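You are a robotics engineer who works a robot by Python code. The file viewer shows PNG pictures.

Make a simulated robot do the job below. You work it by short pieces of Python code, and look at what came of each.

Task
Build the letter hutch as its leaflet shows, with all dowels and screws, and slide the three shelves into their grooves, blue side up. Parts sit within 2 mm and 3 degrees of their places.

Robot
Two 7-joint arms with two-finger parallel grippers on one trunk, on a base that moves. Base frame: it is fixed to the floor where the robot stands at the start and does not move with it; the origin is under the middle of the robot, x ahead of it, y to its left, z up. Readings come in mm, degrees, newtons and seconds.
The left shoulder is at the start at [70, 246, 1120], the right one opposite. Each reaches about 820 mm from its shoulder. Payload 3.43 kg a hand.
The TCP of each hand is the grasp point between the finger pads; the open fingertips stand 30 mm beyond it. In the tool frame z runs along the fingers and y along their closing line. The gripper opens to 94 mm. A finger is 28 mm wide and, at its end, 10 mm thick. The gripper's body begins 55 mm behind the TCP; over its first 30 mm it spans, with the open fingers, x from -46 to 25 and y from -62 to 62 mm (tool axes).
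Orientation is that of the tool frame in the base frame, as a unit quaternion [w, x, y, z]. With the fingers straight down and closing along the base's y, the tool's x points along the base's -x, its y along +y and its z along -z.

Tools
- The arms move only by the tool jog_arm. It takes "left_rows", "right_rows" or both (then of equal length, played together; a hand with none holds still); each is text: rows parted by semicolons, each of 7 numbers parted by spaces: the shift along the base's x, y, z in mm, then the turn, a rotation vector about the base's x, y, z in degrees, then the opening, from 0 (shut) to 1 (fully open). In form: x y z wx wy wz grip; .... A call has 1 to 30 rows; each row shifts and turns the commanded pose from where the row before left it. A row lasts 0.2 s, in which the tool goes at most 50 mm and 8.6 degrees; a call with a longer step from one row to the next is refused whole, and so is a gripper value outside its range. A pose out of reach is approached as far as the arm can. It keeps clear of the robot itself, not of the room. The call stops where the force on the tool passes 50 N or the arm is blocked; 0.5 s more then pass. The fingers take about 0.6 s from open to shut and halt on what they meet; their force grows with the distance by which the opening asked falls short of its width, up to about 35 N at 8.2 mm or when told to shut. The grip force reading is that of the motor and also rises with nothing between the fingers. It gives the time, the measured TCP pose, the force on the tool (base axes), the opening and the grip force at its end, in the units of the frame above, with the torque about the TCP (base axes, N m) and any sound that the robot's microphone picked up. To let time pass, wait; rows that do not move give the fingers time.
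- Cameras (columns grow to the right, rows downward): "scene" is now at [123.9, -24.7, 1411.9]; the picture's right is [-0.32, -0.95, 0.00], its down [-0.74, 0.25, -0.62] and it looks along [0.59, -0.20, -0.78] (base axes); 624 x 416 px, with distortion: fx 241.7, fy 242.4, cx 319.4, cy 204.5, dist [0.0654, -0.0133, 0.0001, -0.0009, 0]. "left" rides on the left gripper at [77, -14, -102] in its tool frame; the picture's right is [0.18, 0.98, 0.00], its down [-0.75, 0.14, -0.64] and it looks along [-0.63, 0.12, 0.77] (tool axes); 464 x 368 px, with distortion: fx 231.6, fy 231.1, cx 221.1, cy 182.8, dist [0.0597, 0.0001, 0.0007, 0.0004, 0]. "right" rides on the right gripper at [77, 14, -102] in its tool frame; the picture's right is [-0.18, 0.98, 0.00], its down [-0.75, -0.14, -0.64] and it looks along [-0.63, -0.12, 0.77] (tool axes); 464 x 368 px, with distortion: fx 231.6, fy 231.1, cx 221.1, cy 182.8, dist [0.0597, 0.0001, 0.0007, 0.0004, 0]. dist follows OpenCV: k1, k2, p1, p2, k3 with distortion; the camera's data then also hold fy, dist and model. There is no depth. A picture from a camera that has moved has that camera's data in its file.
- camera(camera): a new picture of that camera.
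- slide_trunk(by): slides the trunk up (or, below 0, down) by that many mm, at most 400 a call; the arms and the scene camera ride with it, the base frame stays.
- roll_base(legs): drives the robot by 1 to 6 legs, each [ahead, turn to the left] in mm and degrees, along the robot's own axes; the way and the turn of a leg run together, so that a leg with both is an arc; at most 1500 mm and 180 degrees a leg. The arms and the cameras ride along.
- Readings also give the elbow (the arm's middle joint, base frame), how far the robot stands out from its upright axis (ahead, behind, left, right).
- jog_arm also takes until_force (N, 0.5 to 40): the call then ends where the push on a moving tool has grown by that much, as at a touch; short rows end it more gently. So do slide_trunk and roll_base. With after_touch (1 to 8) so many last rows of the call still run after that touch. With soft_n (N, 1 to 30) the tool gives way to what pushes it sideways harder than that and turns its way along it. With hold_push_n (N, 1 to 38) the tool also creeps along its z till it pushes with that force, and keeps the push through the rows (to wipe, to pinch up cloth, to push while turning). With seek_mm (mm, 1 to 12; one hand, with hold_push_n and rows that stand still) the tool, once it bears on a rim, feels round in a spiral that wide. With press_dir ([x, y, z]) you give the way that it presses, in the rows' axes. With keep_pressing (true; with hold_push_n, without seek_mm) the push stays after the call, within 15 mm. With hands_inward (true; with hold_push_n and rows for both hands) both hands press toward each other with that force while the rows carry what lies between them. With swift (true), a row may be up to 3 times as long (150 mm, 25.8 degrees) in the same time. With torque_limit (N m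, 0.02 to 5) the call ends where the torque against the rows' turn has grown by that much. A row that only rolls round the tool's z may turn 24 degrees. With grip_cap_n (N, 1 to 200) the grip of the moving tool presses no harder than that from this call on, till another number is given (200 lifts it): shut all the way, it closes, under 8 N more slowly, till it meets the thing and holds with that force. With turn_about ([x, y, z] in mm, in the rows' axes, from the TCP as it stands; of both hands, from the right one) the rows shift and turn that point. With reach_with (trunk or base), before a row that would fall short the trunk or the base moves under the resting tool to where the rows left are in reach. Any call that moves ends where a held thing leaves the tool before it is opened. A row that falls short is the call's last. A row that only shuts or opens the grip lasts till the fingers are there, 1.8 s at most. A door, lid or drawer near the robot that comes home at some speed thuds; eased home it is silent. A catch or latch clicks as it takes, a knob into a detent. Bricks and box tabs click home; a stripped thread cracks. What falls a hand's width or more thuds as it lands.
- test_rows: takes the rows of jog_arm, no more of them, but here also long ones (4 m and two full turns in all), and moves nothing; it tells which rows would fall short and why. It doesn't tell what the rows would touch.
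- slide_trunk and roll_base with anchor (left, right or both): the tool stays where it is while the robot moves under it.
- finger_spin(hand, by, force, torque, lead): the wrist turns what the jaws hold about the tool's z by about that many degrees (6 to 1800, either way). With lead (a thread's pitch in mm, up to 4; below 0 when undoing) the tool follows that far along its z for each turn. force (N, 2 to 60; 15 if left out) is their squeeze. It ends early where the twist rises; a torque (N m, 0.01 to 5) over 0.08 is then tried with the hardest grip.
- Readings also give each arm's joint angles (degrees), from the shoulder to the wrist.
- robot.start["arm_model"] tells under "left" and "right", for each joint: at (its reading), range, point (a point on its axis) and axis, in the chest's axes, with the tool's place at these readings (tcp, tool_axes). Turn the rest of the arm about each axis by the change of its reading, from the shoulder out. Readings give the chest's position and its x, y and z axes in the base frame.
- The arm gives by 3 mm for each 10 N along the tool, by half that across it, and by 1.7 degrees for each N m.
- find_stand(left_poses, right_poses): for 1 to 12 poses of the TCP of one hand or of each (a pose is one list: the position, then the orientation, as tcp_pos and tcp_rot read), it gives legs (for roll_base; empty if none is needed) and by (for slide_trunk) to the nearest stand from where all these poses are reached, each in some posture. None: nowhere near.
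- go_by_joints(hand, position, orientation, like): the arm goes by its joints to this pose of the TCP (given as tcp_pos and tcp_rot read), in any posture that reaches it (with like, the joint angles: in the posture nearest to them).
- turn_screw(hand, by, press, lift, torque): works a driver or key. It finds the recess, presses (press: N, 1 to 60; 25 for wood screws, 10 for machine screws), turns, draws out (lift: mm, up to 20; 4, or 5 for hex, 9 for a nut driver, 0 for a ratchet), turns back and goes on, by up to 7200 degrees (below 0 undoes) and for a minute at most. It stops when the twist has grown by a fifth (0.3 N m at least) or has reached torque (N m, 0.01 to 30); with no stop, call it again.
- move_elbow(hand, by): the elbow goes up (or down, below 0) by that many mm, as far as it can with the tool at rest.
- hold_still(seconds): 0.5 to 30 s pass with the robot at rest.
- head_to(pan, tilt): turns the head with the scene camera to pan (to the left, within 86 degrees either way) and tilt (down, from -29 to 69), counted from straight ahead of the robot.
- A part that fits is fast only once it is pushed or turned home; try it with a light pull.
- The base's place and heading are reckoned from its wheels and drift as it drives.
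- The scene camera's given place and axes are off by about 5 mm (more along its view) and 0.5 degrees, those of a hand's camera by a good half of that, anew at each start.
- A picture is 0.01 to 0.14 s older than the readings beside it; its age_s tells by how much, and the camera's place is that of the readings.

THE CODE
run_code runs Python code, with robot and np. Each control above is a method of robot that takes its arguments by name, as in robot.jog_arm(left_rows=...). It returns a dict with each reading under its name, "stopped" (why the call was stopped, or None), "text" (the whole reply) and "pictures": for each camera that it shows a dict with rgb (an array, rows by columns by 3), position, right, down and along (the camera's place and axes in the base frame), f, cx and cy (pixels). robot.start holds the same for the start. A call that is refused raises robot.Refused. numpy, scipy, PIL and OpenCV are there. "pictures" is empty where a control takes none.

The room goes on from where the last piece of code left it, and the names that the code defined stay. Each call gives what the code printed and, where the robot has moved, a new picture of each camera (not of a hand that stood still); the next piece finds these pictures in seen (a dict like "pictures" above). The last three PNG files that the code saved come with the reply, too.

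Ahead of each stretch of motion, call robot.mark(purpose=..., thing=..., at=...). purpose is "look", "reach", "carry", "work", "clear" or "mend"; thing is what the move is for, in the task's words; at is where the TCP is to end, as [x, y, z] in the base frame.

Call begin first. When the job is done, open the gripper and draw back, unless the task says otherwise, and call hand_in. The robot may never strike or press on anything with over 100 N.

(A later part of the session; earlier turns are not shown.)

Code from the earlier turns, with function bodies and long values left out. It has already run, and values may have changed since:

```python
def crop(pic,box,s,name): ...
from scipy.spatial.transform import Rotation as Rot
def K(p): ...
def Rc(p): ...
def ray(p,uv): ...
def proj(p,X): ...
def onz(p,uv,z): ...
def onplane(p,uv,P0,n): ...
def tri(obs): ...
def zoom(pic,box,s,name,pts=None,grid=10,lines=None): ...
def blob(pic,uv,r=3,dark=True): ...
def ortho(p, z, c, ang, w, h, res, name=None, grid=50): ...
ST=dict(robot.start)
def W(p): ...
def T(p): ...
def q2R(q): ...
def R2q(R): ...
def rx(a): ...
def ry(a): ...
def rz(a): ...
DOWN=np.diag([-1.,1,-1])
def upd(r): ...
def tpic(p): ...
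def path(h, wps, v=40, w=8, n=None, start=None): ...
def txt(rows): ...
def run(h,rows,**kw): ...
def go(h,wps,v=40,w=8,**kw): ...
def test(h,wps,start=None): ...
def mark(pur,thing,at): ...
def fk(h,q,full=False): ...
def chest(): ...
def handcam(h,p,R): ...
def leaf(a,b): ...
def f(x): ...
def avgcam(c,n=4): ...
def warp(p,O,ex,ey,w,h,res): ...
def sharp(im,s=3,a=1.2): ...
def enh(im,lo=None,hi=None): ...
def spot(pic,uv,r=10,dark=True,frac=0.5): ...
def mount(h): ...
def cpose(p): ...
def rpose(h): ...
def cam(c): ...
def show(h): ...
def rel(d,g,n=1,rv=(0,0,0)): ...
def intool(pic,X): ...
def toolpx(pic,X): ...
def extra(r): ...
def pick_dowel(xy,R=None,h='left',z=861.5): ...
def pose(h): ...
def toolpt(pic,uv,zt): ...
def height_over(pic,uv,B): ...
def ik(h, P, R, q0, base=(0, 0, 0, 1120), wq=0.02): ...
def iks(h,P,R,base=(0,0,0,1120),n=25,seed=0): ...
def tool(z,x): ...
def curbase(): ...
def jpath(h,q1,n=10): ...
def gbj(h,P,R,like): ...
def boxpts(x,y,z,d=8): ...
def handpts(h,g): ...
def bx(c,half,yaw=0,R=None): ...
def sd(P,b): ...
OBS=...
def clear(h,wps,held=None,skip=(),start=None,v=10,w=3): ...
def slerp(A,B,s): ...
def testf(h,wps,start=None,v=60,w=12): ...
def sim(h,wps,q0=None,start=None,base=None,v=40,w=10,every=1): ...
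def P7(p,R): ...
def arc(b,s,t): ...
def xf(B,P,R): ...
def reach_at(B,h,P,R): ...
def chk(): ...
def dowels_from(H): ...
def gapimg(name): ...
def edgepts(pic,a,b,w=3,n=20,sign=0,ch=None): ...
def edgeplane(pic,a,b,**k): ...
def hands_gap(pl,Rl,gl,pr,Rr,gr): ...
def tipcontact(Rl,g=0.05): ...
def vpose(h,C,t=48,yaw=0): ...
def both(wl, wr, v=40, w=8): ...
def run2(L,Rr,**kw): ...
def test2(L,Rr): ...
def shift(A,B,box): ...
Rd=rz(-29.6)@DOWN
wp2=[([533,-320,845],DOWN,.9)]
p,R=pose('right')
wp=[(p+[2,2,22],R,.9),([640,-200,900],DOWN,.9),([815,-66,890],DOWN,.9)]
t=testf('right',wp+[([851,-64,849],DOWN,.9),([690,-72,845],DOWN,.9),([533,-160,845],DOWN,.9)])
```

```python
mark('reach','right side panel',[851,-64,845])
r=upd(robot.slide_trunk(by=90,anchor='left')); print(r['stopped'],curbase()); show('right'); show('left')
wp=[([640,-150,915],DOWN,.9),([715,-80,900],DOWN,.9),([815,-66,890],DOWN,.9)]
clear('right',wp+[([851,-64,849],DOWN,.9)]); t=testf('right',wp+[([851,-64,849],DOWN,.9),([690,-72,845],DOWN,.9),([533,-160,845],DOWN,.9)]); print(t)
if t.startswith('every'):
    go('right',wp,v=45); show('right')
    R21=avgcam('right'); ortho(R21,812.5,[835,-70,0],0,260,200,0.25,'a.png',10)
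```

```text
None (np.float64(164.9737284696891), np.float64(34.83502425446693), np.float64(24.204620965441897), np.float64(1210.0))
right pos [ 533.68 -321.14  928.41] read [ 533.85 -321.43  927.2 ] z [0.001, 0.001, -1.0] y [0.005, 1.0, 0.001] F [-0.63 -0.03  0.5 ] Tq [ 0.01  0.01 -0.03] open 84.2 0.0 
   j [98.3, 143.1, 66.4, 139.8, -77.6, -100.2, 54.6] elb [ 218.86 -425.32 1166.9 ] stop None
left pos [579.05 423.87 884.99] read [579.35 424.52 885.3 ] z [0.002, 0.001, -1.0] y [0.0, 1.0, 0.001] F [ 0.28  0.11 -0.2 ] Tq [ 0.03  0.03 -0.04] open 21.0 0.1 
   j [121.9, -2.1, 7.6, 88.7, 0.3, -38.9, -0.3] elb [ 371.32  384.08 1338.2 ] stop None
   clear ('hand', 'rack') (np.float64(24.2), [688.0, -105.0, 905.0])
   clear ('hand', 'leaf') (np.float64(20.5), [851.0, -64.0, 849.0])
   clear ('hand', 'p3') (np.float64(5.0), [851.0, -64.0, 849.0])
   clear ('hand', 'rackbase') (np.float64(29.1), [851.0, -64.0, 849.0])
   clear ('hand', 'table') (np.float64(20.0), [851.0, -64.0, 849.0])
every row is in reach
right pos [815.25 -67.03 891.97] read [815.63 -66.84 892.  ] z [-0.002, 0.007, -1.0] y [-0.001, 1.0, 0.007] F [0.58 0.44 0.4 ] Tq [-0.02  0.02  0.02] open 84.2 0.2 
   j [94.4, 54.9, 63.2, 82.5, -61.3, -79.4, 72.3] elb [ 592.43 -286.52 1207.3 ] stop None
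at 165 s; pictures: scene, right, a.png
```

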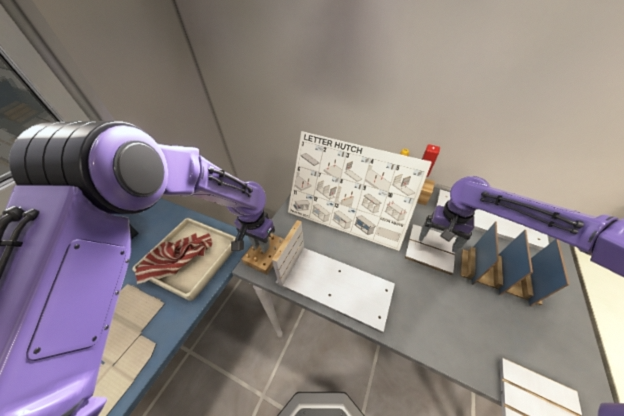

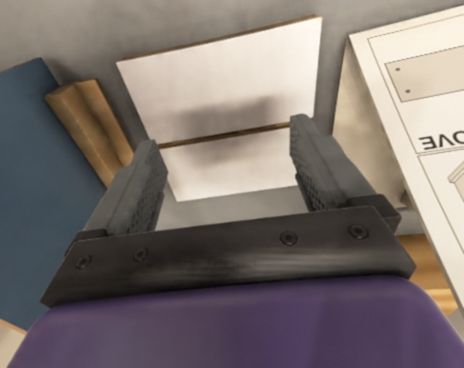

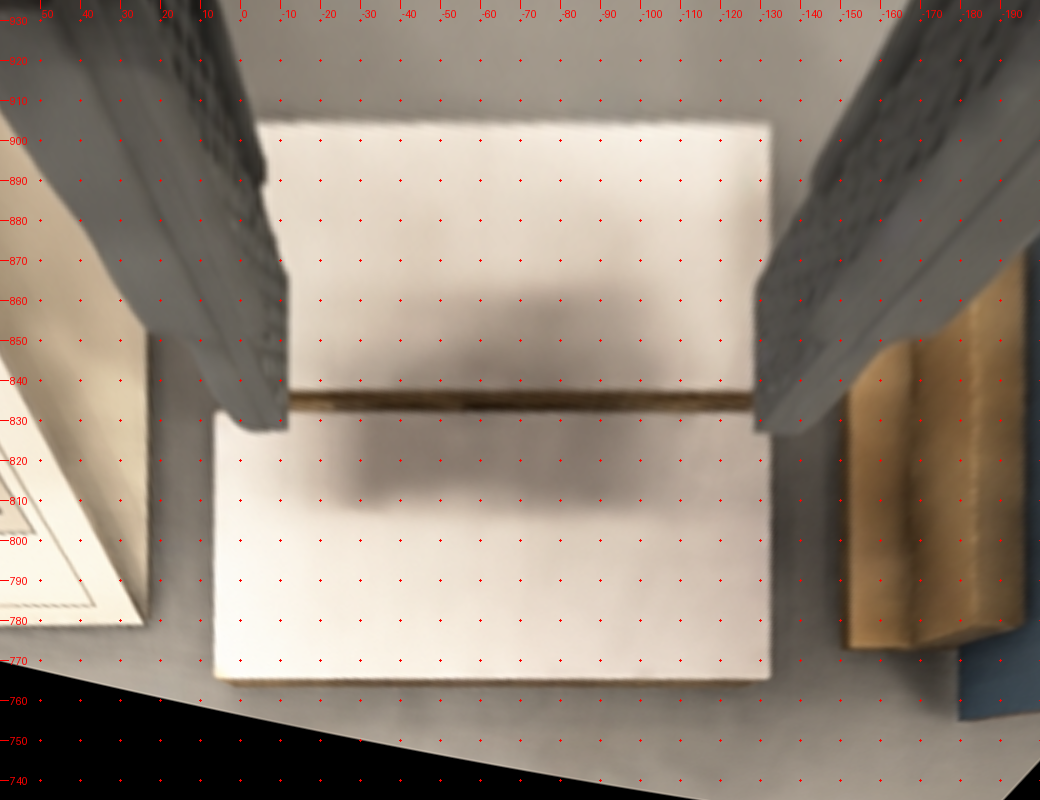

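```python
go('right',[([853,-64,850],DOWN,.9,20)]); print(pose('right')[0])
mark('work','right side panel',[533,-160,845])
rows=rel([0,0,0],.9,5)+path('right',[([700,-72,845],DOWN,.9),([533,-160,845],DOWN,.9)],v=17,start=(np.array([853,-64,845]),DOWN))
r=run('right',rows,hold_push_n=14); show('right'); print(extra(r),len(rows))
R22=avgcam('right'); ortho(R22,812.5,[525,-170,0],0,240,150,0.22,'a.png',10)
```

```text
[851.83 -63.7  850.39]
right pos [ 534.56 -158.6   844.31] read [ 535.01 -158.71  845.1 ] z [0.003, -0.0, -1.0] y [-0.001, 1.0, -0.0] F [ 3.91  0.97 14.4 ] Tq [ 0.1   0.1  -0.05] open 84.5 0.1 
   j [100.4, 102.2, 39.2, 141.2, -102.4, -80.0, 94.0] elb [ 413.23 -439.72 1178.5 ] stop None
[] 27
at 172 s; pictures: scene, right, a.png
```

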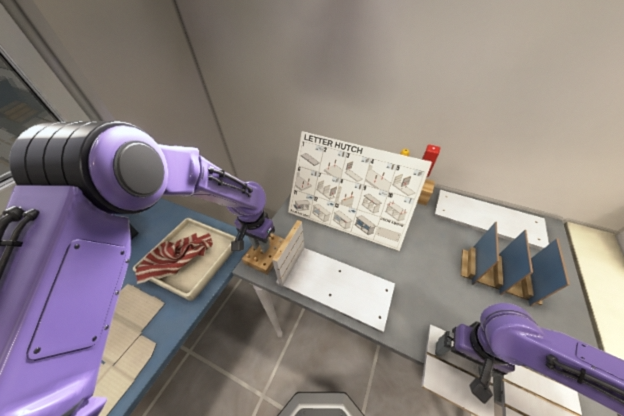

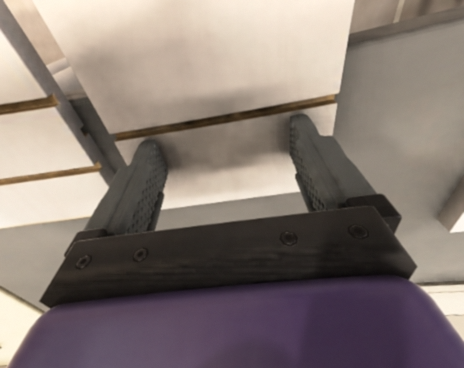

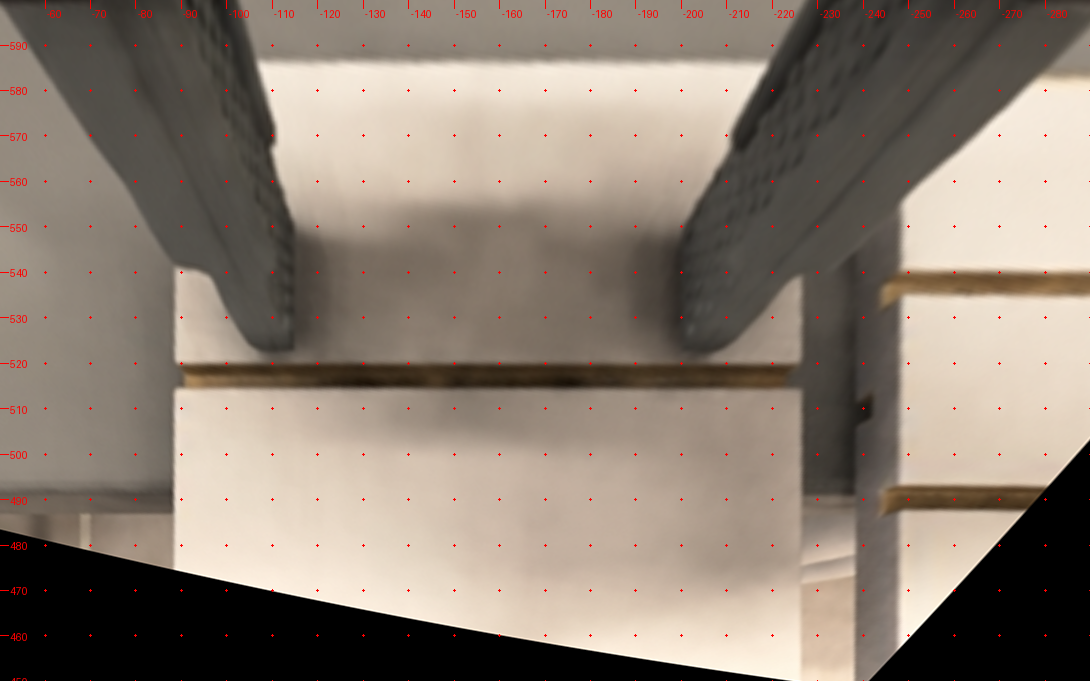

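```python
OBS['p3']=bx([517,-157.5,807],[69,70,7])
mark('reach','dowel',[576,426.5,862])
p,R=pose('right'); l,Rl=pose('left')
run2(*both([(l+[0,0,0],DOWN,.2),([576.3,426.5,864],DOWN,.2)],[(p+[6,-4,24],R,.9),([555,-230,885],DOWN,.6)],v=30))
def grip_dowel(xy,z=862):
    p,_=pose('left'); d=np.array([xy[0],xy[1],z])-p; print('corr',d)
    run('left',rel(d,0.17,1)+rel([0,0,0],0,1))
    p,R=pose('left'); print('gripped at',p,ST['left_opening'],T(ST['left_force'])); return p,R
p,R=grip_dowel([576.3,426.5])
mark('carry','dowel',[545,180,853])
wp=[(p+[0,0,24],R,0,12),([572,420,975],DOWN,0,45),([565,390,1022],DOWN,0,45),([555,270,1022],DOWN,0,45),([548,205,950],DOWN,0,45),([545,180,882],DOWN,0,30)]
DOW=boxpts((-4,4),(-4,4),(18,50)); clear('left',wp,DOW,skip=('block',)); t=testf('left',wp); print(t)
if t.startswith('every'):
    go('left',wp); show('left')
    L23=avgcam('left'); zoom(L23,(180,85,270,165),10,'a.png',pts=proj(L23,[[545,180,814.5]]))
```

```text
corr [-0.58  1.94 -2.55]
gripped at [576.74 426.35 864.33] 6.4 [ 0.26 -2.36  5.7 ]
   clear ('hand', 'sideL') (np.float64(32.7), [576.0, 426.0, 898.0])
   clear ('held', 'table') (np.float64(23.3), [577.0, 426.0, 872.0])
   clear ('held', 'sideL') (np.float64(16.5), [560.0, 335.0, 1022.0])
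   clear ('held', 'bottom') (np.float64(17.0), [545.0, 180.0, 882.0])
   clear ('hand', 'bottom') (np.float64(37.0), [545.0, 180.0, 882.0])
every row is in reach
left pos [545.15 183.91 879.59] read [545.4  183.97 880.5 ] z [-0.008, 0.006, -1.0] y [0.001, 1.0, 0.006] F [-0.55  0.32 -0.1 ] Tq [-0.01  0.01  0.02] open 6.4 34.5 
   j [125.6, -18.7, 31.7, 98.7, -23.1, -35.6, 46.7] elb [ 385.8   284.13 1345.6 ] stop None
at 178 s; pictures: scene, right, left, a.png
```

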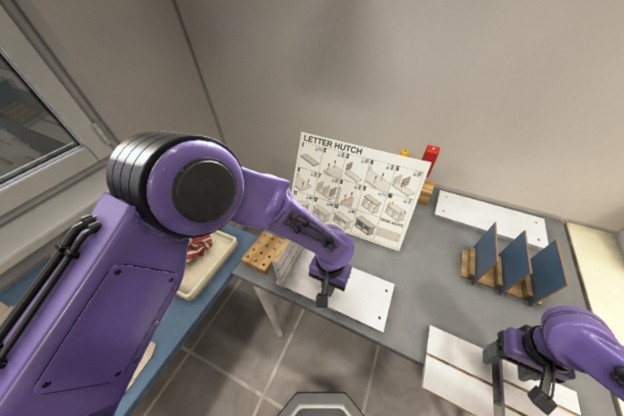

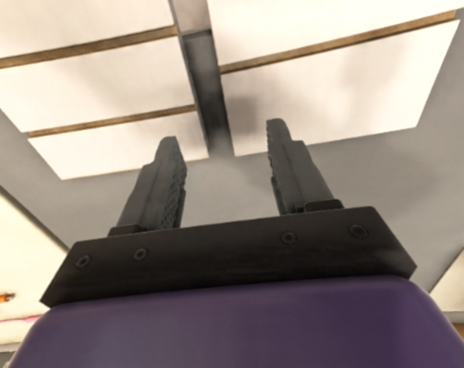

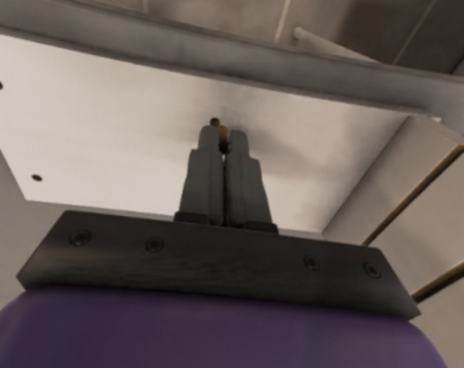

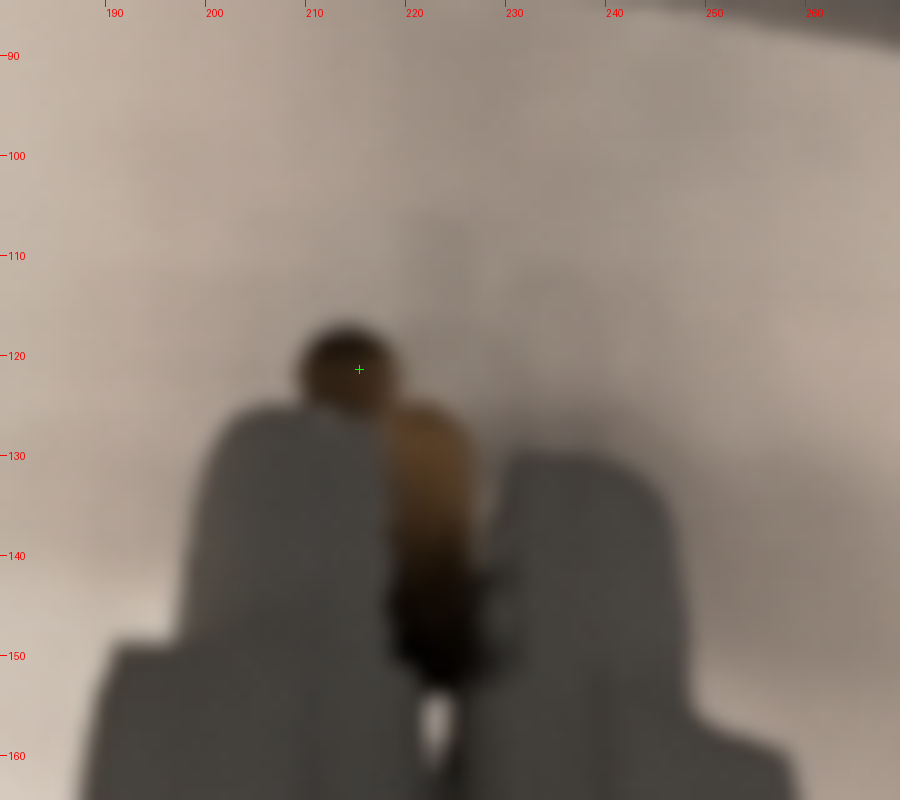

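```python
def align_dowel(pic,holepx,zs,tippx=(221.6,129.0),zt=50,down=None,R1=DOWN):
    p,R=pic['tcp']; pa=pose('left')[0]
    hole=onz(pic,holepx,zs+(p[2]-pa[2])); tip=p+R@toolpt(pic,tippx,zt)
    d=hole-tip; print('hole',hole,'offset',d)
    d[2]+=3.5
    rv=Rot.from_matrix(R1@R.T).as_rotvec(degrees=True); rv[2]=0
    run('left',rel(d,0,2,rv=rv),turn_about=[float(x) for x in W(tip-p)])
    return hole
mark('work','dowel',[545,179,851])
align_dowel(L23,(214.3,121.8),814.5); show('left')
q=cam('left'); zoom(q,(190,105,255,165),10,'a.png')
r=run('left',rel([0,0,-27],0,12),until_force=18); show('left')
q=cam('left'); zoom(q,(190,105,255,165),10,'b.png')
```

```text
hole [545.83 179.25 813.59] offset [  2.5  -5.1 -15.1]
left pos [548.55 177.76 869.36] read [548.98 177.42 869.  ] z [-0.003, -0.004, -1.0] y [-0.0, 1.0, -0.004] F [ 0.04  0.45 -0.8 ] Tq [-0.    0.01  0.01] open 6.4 35.0 
   j [122.9, -18.4, 32.1, 97.0, -26.4, -35.8, 49.1] elb [ 389.05  289.34 1335.  ] stop None
STOP stopped in row 6 (left hand): the force on the tool changed by as much as was asked; the commanded pose now lies on the row's line, as far along as the tool got
left pos [549.36 177.23 864.43] read [550.13 177.22 865.8 ] z [-0.003, -0.003, -1.0] y [0.001, 1.0, -0.003] F [0.43 0.27 0.1 ] Tq [-0.03 -0.02 -0.03] open 6.4 35.1 
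   j [119.7, -15.4, 34.2, 96.4, -34.3, -38.0, 55.2] elb [ 395.86  304.81 1324.6 ] stop stopped in row 6 (left hand): the force on the tool changed by as much as was asked; the commanded pose now lies on the row's line, as far along as the tool got
at 180 s; pictures: scene, left, a.png, b.png
```

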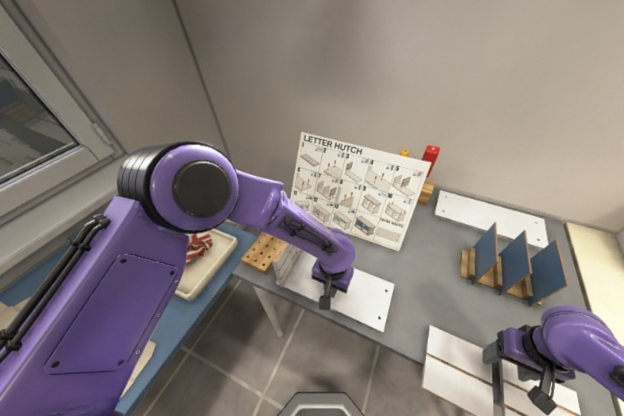

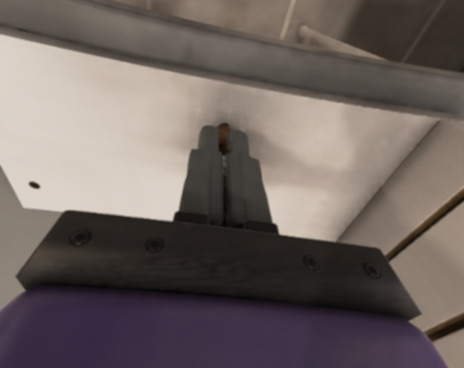

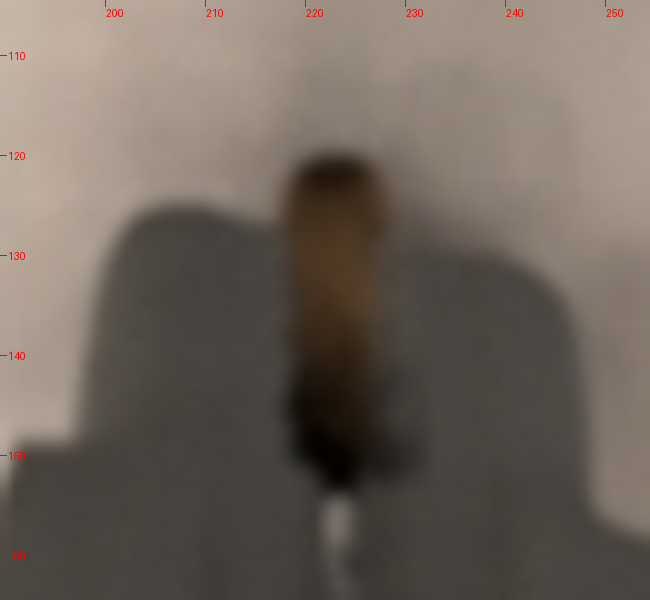

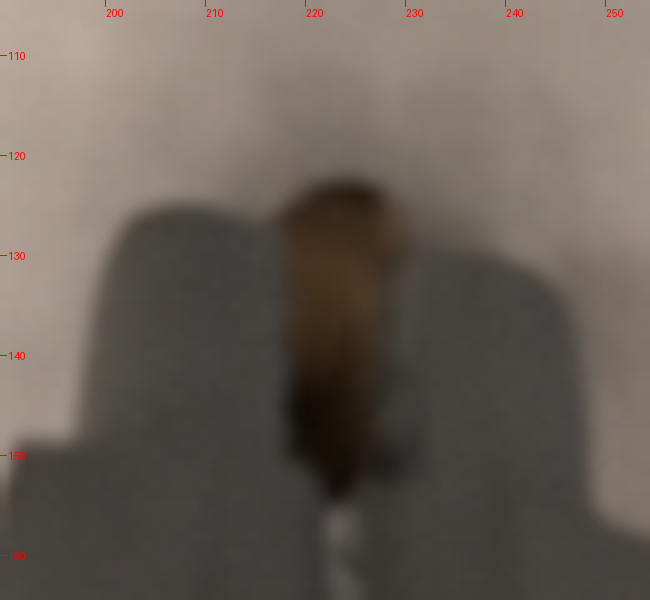

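```python
d=toolpt(q,(223.7,127.2),49.7)-toolpt(q,(221.6,129.3),49.3); print(d)
run('left',rel([-d[0],d[1],1.0],0,1))
q=cam('left'); zoom(q,(190,105,255,165),10,'a.png'); print(pose('left')[0])
r=run('left',rel([0,0,-14],0,7),until_force=6); show('left')
q=cam('left'); zoom(q,(190,105,255,165),10,'b.png')
```

```text
[1.67 1.2  0.4 ]
[546.59 178.89 865.84]
STOP stopped in row 4 (left hand): the force on the tool changed by as much as was asked; the commanded pose now lies on the row's line, as far along as the tool got
left pos [546.69 178.98 865.22] read [546.48 179.46 865.9 ] z [-0.004, -0.003, -1.0] y [0.001, 1.0, -0.003] F [0.53 0.85 0.9 ] Tq [-0.02  0.02  0.01] open 6.4 34.8 
   j [119.6, -14.4, 34.7, 97.0, -35.8, -38.5, 56.4] elb [ 395.3   310.16 1325.  ] stop stopped in row 4 (left hand): the force on the tool changed by as much as was asked; the commanded pose now lies on the row's line, as far along as the tool got
at 182 s; pictures: scene, a.png, b.png
```

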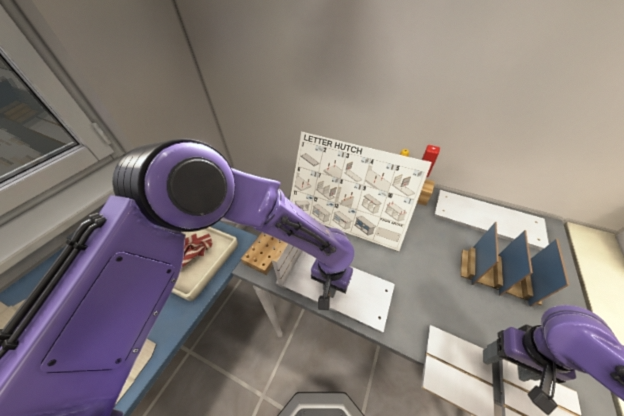

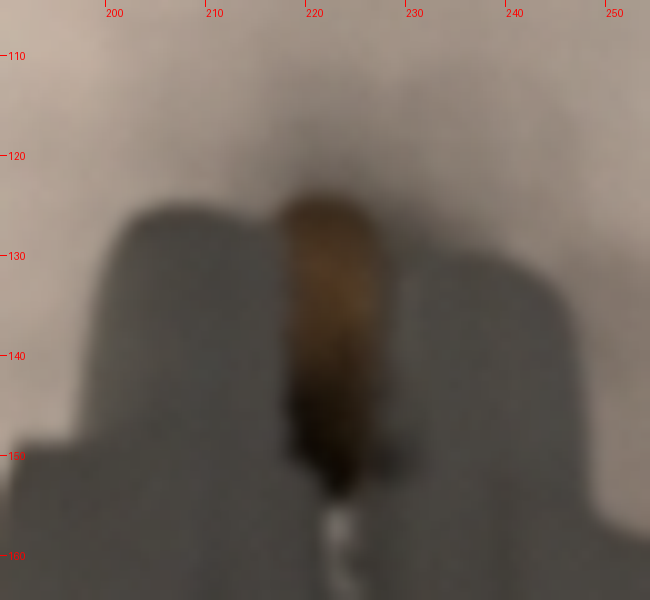

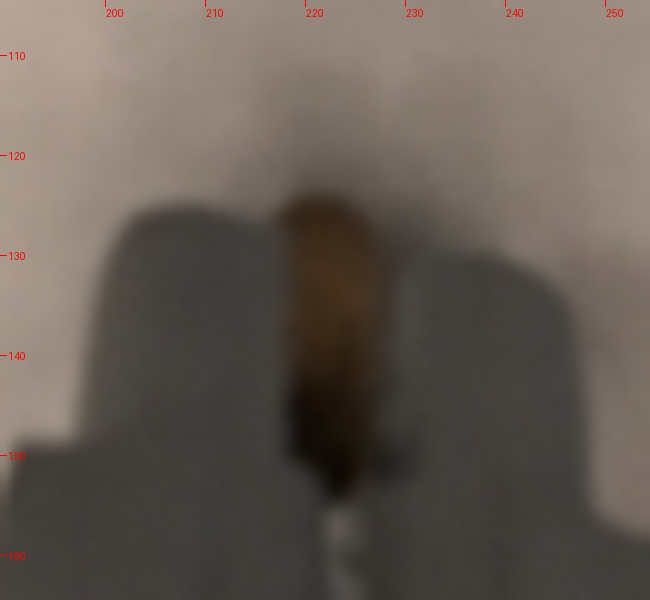

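```python
t0=ST['t']; r=run('left',rel([0,0,0],0,3),hold_push_n=17,seek_mm=2); print(extra(r),r['t']-t0); show('left')
q=cam('left'); zoom(q,(190,105,255,165),10,'b.png')
```

```text
STOP stopped in row 3 (left hand): it sank and bears again, or is held from two sides; the commanded pose is now the measured one
['the left tool went since the first touch: [1.1, 1.8, -12.5]', 'stopped in row 3 (left hand): it sank and bears again, or is held from two sides; the commanded pose is now the measured one'] 6.5
left pos [547.24 180.46 852.6 ] read [547.78 180.28 852.5 ] z [0.003, -0.011, -1.0] y [0.0, 1.0, -0.011] F [-2.13 -0.6   4.2 ] Tq [-0.04  0.02  0.02] open 6.4 34.8 
   j [118.1, -15.3, 33.1, 96.3, -36.2, -35.9, 55.2] elb [ 395.67  307.52 1318.4 ] stop stopped in row 3 (left hand): it sank and bears again, or is held from two sides; the commanded pose is now the measured one
at 189 s; pictures: scene, left, b.png
```

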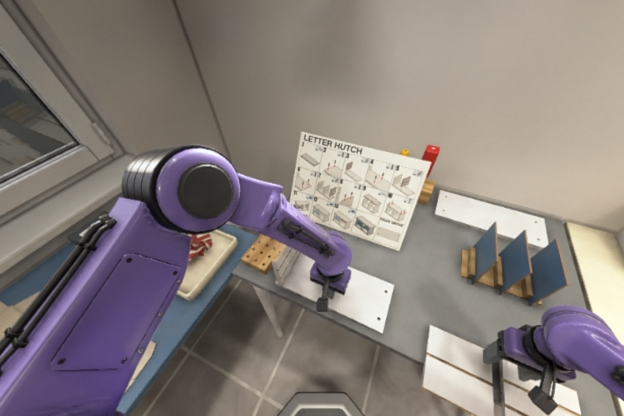

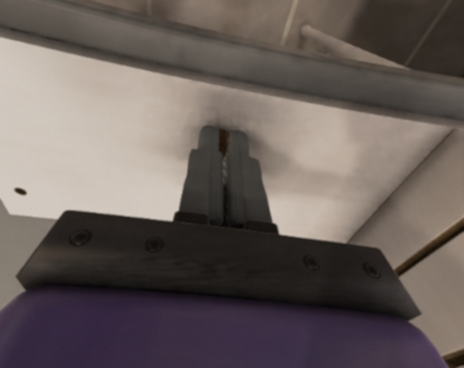

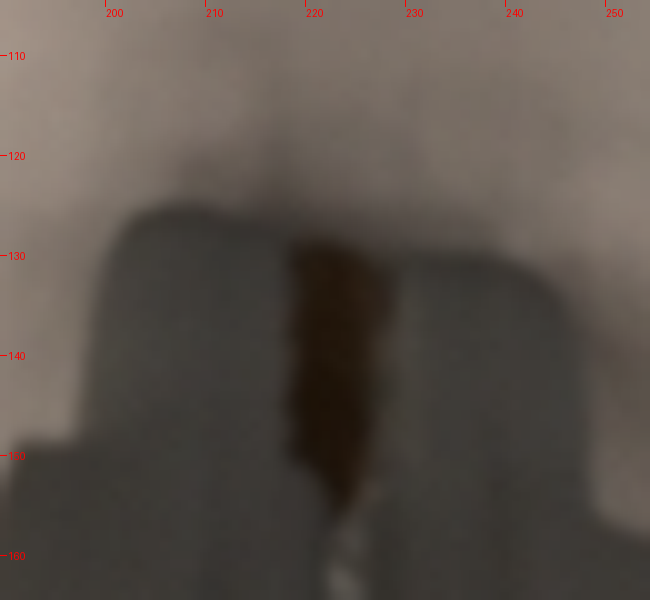

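```python
def pull(h='left',g=0,want=-2.0):
    for i in range(3):
        F=T(ST[h+'_force'])[2] if i==0 else F
        d=float(np.clip((F-want)*0.45+0.8,1.5,8))
        r=run(h,rel([0,0,d],g,1)+rel([0,0,0],g,3)); F=T(r[h+'_mean force'])[2]; print('pull',round(d,1),F,pose(h)[0])
        if F<want+0.5: return True
    return False
if pull():
    mark('reach','dowel',[606,425.3,862])
    p,R=pose('left')
    go('left',[(p+[0,0,-0.7],R,0.22),(p+[0,0,-0.7],R,0.22),(p+[0,0,30],DOWN,0.22,16),([555,215,940],DOWN,.22,45)])
    L24=avgcam('left'); zoom(L24,(120,30,260,170),7,'a.png')
    wp=[([565,255,1005],DOWN,.22),([590,385,1005],DOWN,.22),([603,423,945],DOWN,.22),([606,425.3,886],DOWN,.22,30)]
    clear('left',wp); go('left',wp,v=45); show('left')
    L25=avgcam('left'); zoom(L25,(170,50,310,190),7,'b.png',pts=proj(L25,[[606,425.3,844.5]]))
```

```text
pull 3.6 -2.06 [549.14 180.74 854.79]
   clear ('hand', 'sideL') (np.float64(19.5), [583.0, 348.0, 1005.0])
   clear ('hand', 'block') (np.float64(11.0), [606.0, 425.0, 886.0])
left pos [605.92 425.25 884.93] read [606.54 425.96 885.7 ] z [-0.002, 0.003, -1.0] y [-0.001, 1.0, 0.003] F [0.12 0.8  0.1 ] Tq [-0.02  0.   -0.02] open 21.3 0.1 
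   j [111.9, 15.4, 29.7, 80.7, -34.8, -54.4, 26.7] elb [ 349.25  454.98 1290.9 ] stop None
at 194 s; pictures: scene, left, a.png, b.png
```

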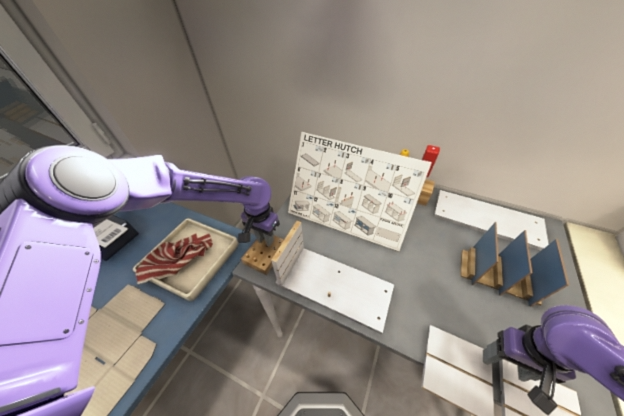

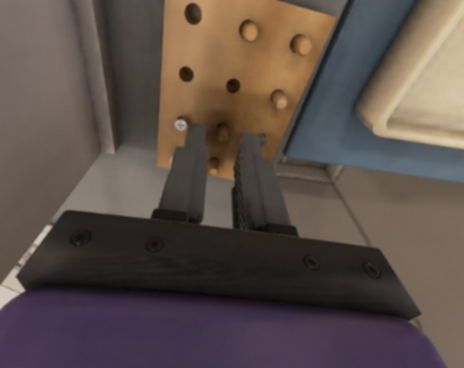

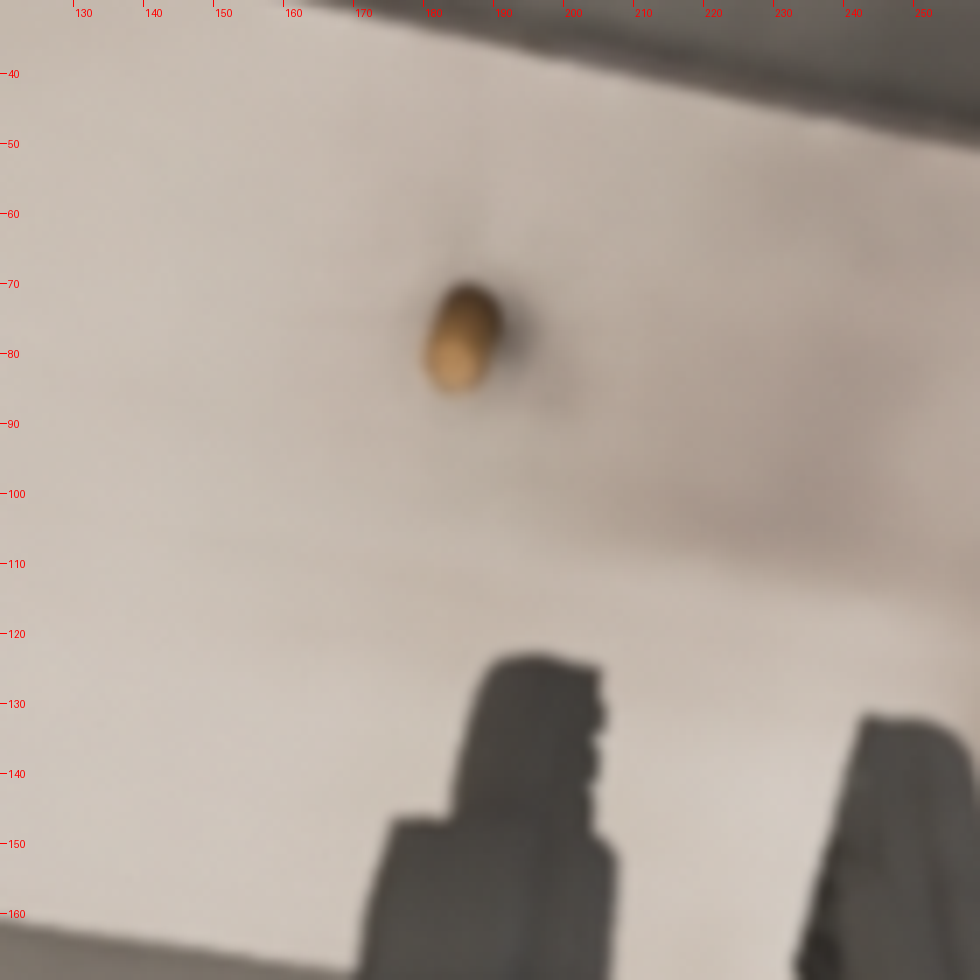

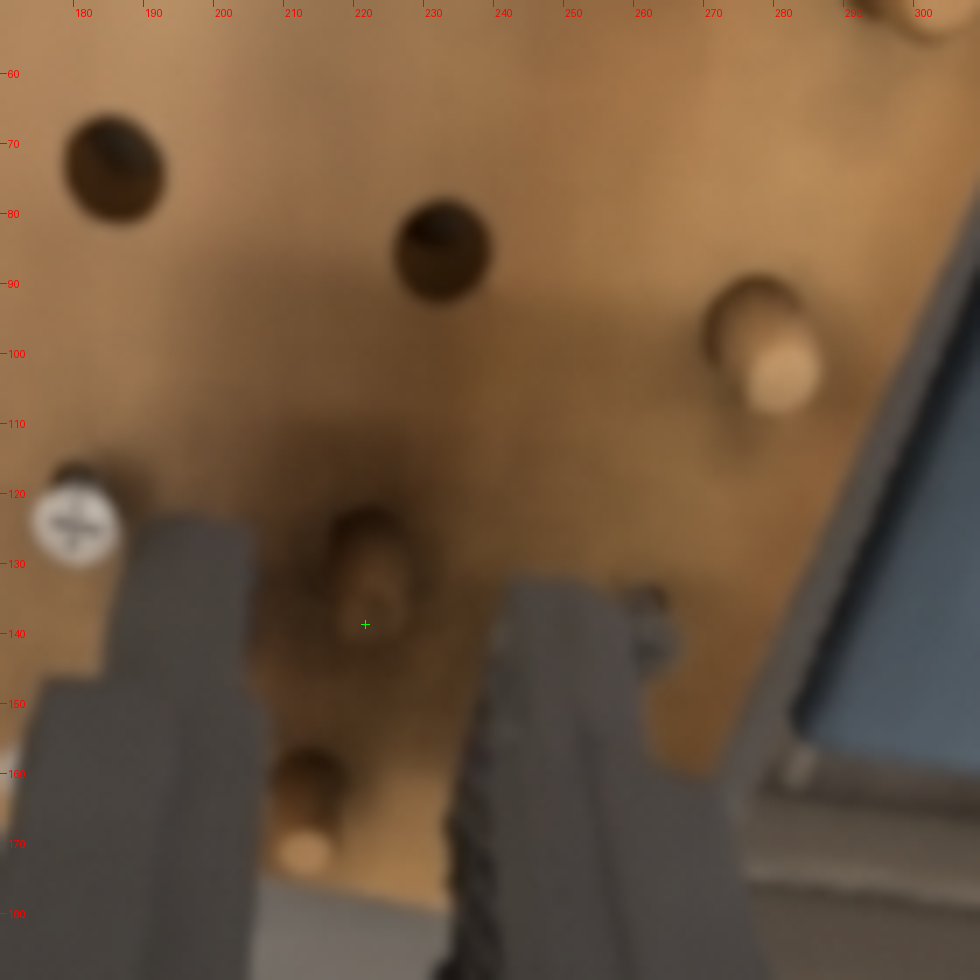

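```python
B=onz(L24,(186.5,75),814.5); print(B,height_over(L24,(184.5,81.7),B))
X=onz(L25,(222.8,137.3),844.5); print(X)
go('left',[([X[0]+.5,X[1],863.5],DOWN,.2,12)])
p,R=grip_dowel([X[0]+.5,X[1]])
tgt=B+[80+1.5,0.5,0]
mark('carry','dowel',[tgt[0],tgt[1],853])
wp=[(p+[0,0,24],R,0,12),([606,420,975],DOWN,0,45),([608,390,1022],DOWN,0,45),([615,270,1022],DOWN,0,45),([622,205,950],DOWN,0,45),([tgt[0],tgt[1],882],DOWN,0,30)]
clear('left',wp,DOW,skip=('block',)); t=testf('left',wp); print(t)
if t.startswith('every'):
    go('left',wp); show('left')
    L26=avgcam('left'); zoom(L26,(180,85,270,165),10,'a.png')
```

```text
[543.96 178.62 814.5 ] [544.09 179.07 833.2 ]
[604.8  425.81 844.5 ]
corr [-0.64 -1.33 -1.62]
gripped at [605.31 426.59 862.35] 6.3 [-0.03  0.63  3.  ]
   clear ('hand', 'sideL') (np.float64(32.6), [605.0, 425.0, 906.0])
   clear ('held', 'table') (np.float64(21.3), [605.0, 427.0, 870.0])
   clear ('held', 'sideL') (np.float64(16.5), [611.0, 335.0, 1022.0])
   clear ('held', 'bottom') (np.float64(17.0), [625.0, 179.0, 882.0])
   clear ('hand', 'bottom') (np.float64(37.0), [625.0, 179.0, 882.0])
every row is in reach
left pos [623.87 179.25 882.19] read [624.43 179.82 882.7 ] z [0.001, 0.001, -1.0] y [0.002, 1.0, 0.001] F [ 0.39 -0.17  0.1 ] Tq [ 0.01 -0.02 -0.03] open 6.3 35.0 
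   j [112.0, -14.5, 37.0, 77.5, -28.7, -53.2, 50.6] elb [ 406.73  315.84 1290.4 ] stop None
at 200 s; pictures: scene, left, a.png
```

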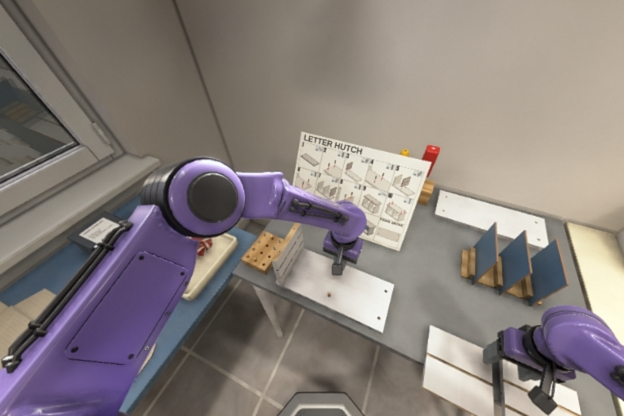

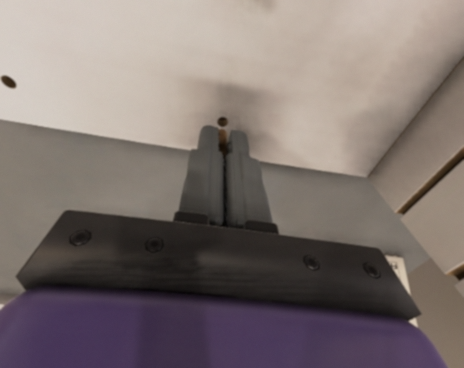

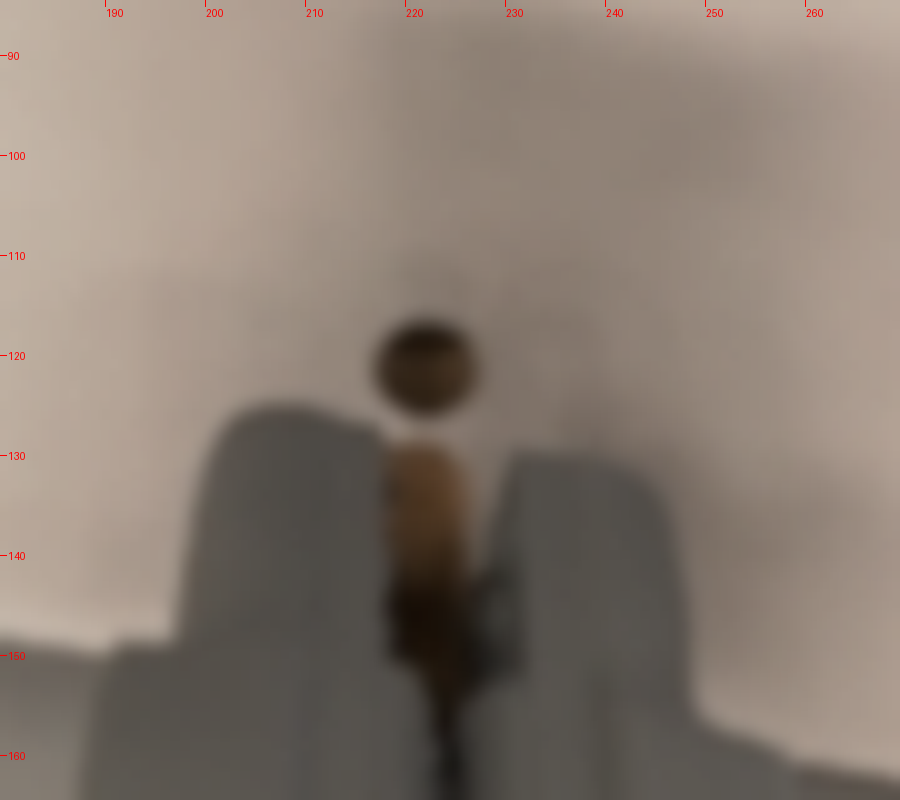

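```python
def feed(ztouch,push=17,zs=814.5):
    r=run('left',rel([0,0,-15],0,6),until_force=6); p,R=pose('left'); print('stop at',p,'depth',ztouch-p[2])
    t0=ST['t']
    if ztouch-p[2]<2.5: r=run('left',rel([0,0,0],0,3),hold_push_n=push,seek_mm=2)
    else: r=run('left',rel([0,0,0],0,9),hold_push_n=push)
    print(extra(r),r['t']-t0); show('left'); print('depth',ztouch-pose('left')[0][2])
mark('work','dowel',[624,179,851])
align_dowel(L26,spot(L26,(222.2,121.3),6),814.5,tippx=(220.9,132.8),zt=48.5); print(pose('left')[0])
q=cam('left'); zoom(q,(190,105,255,165),10,'a.png')
```

```text
hole [624.57 179.82 813.99] offset [  0.15   0.99 -19.19]
[624.83 178.7  865.73]
at 201 s; pictures: scene, left, a.png
```

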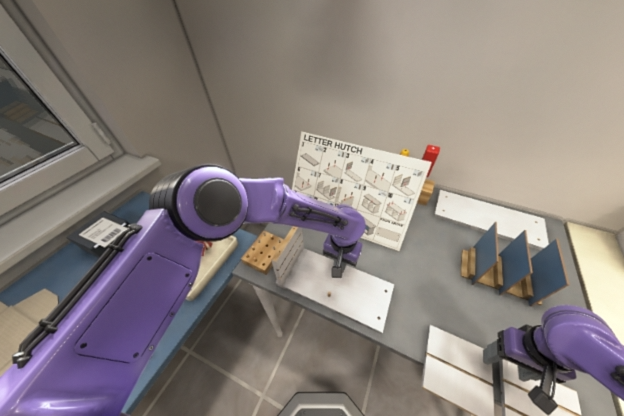

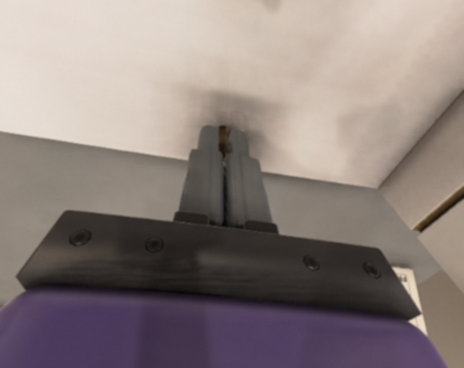

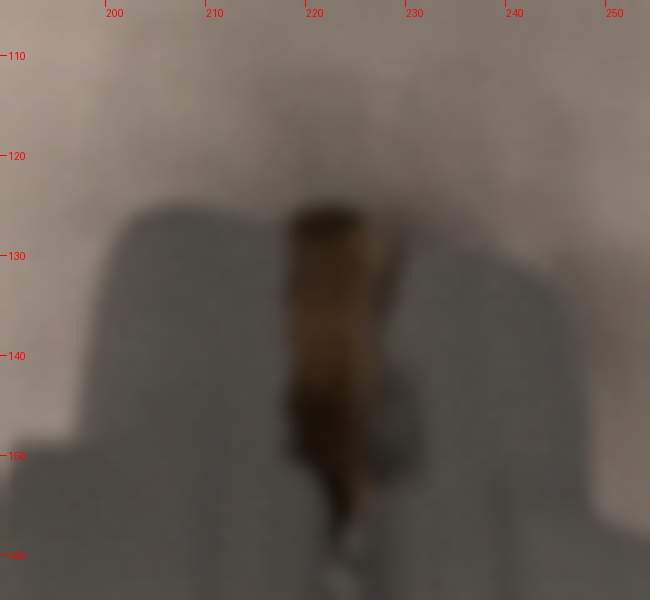

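```python
d=toolpt(q,(222.6,129.6),51.2)-toolpt(q,(220.9,132.8),48.5); print(d)
run('left',rel([-d[0]*.8,d[1]*.8,-0.8],0,1))
feed(863.0)
q=cam('left'); zoom(q,(190,105,255,165),10,'a.png')
```

```text
[1.33 1.   2.7 ]
STOP stopped in row 5 (left hand): the force on the tool changed by as much as was asked; the commanded pose now lies on the row's line, as far along as the tool got
stop at [624.78 180.16 856.91] depth 6.087020773710378
[] 2.0
left pos [624.89 179.46 850.14] read [625.79 179.91 850.8 ] z [0.004, 0.0, -1.0] y [0.001, 1.0, 0.0] F [-1.05  2.17 16.  ] Tq [0.05 0.13 0.01] open 6.3 35.1 
   j [106.6, -15.5, 35.6, 73.7, -31.6, -51.8, 50.6] elb [ 413.97  310.37 1265.3 ] stop None
depth 12.859828404771633
at 205 s; pictures: scene, left, a.png
```

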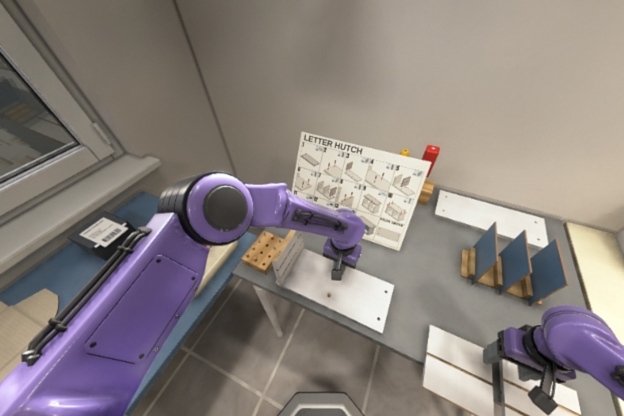

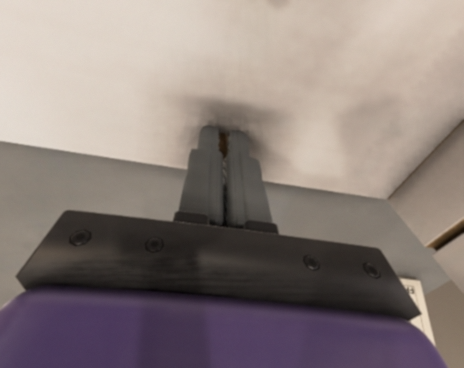

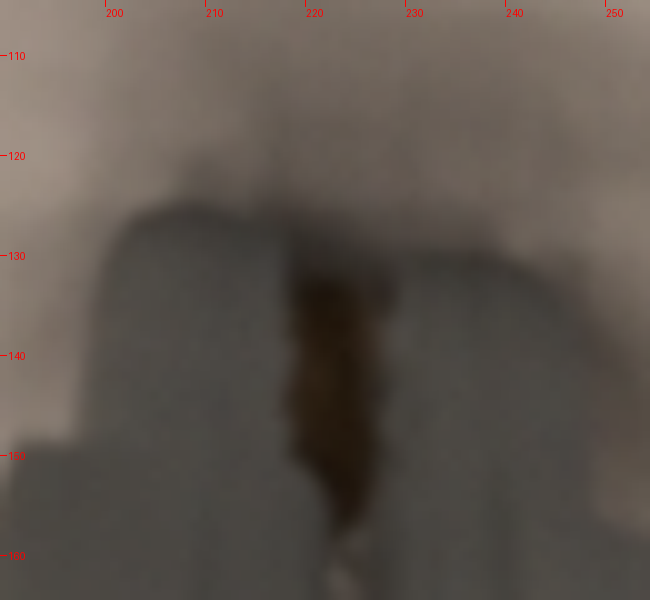

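```python
if pull():
    mark('clear','dowel',[550,500,1015])
    p,R=pose('left')
    go('left',[(p+[0,0,-0.7],R,0.22),(p+[0,0,-0.7],R,0.22),(p+[0,0,30],DOWN,0.22,16),([580,225,960],DOWN,.22,45)])
    L27=avgcam('left'); zoom(L27,(130,10,270,150),7,'a.png')
    wp=[([570,262,1010],DOWN,.1),([550,500,1020],DOWN,0)]
    clear('left',wp); go('left',wp,v=48)
    mark('reach','divider',[463,-317.5,808])
    r=upd(robot.roll_base(legs=[[-95,-13.5]])); print(r['stopped'],np.round(curbase(),1)); show('left'); show('right')
```

```text
pull 8.0 -2.95 [623.97 178.94 850.49]
   clear ('hand', 'sideL') (np.float64(26.6), [566.0, 312.0, 1012.0])
None [  77.7    6.3   10.7 1205.6]
left pos [ 559.87  366.9  1020.37] read [ 560.01  367.18 1020.4 ] z [-0.003, 0.001, -1.0] y [0.233, 0.972, 0.0] F [-0.38  0.71 -0.3 ] Tq [-0.04  0.   -0.02] open 0.0 27.0 
   j [133.7, 33.3, 28.6, 93.6, -31.3, -71.7, 25.5] elb [ 271.96  440.63 1358.7 ] stop None
right pos [ 390.52 -343.51  879.51] read [ 391.07 -342.93  879.7 ] z [-0.005, -0.003, -1.0] y [0.24, 0.971, -0.004] F [ 0.22 -0.56  0.3 ] Tq [-0.02  0.   -0.02] open 56.2 0.1 
   j [98.2, 122.4, 53.3, 140.7, -90.0, -90.0, 74.2] elb [ 109.92 -499.27 1168.7 ] stop None
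at 213 s; pictures: scene, right, left, a.png
```

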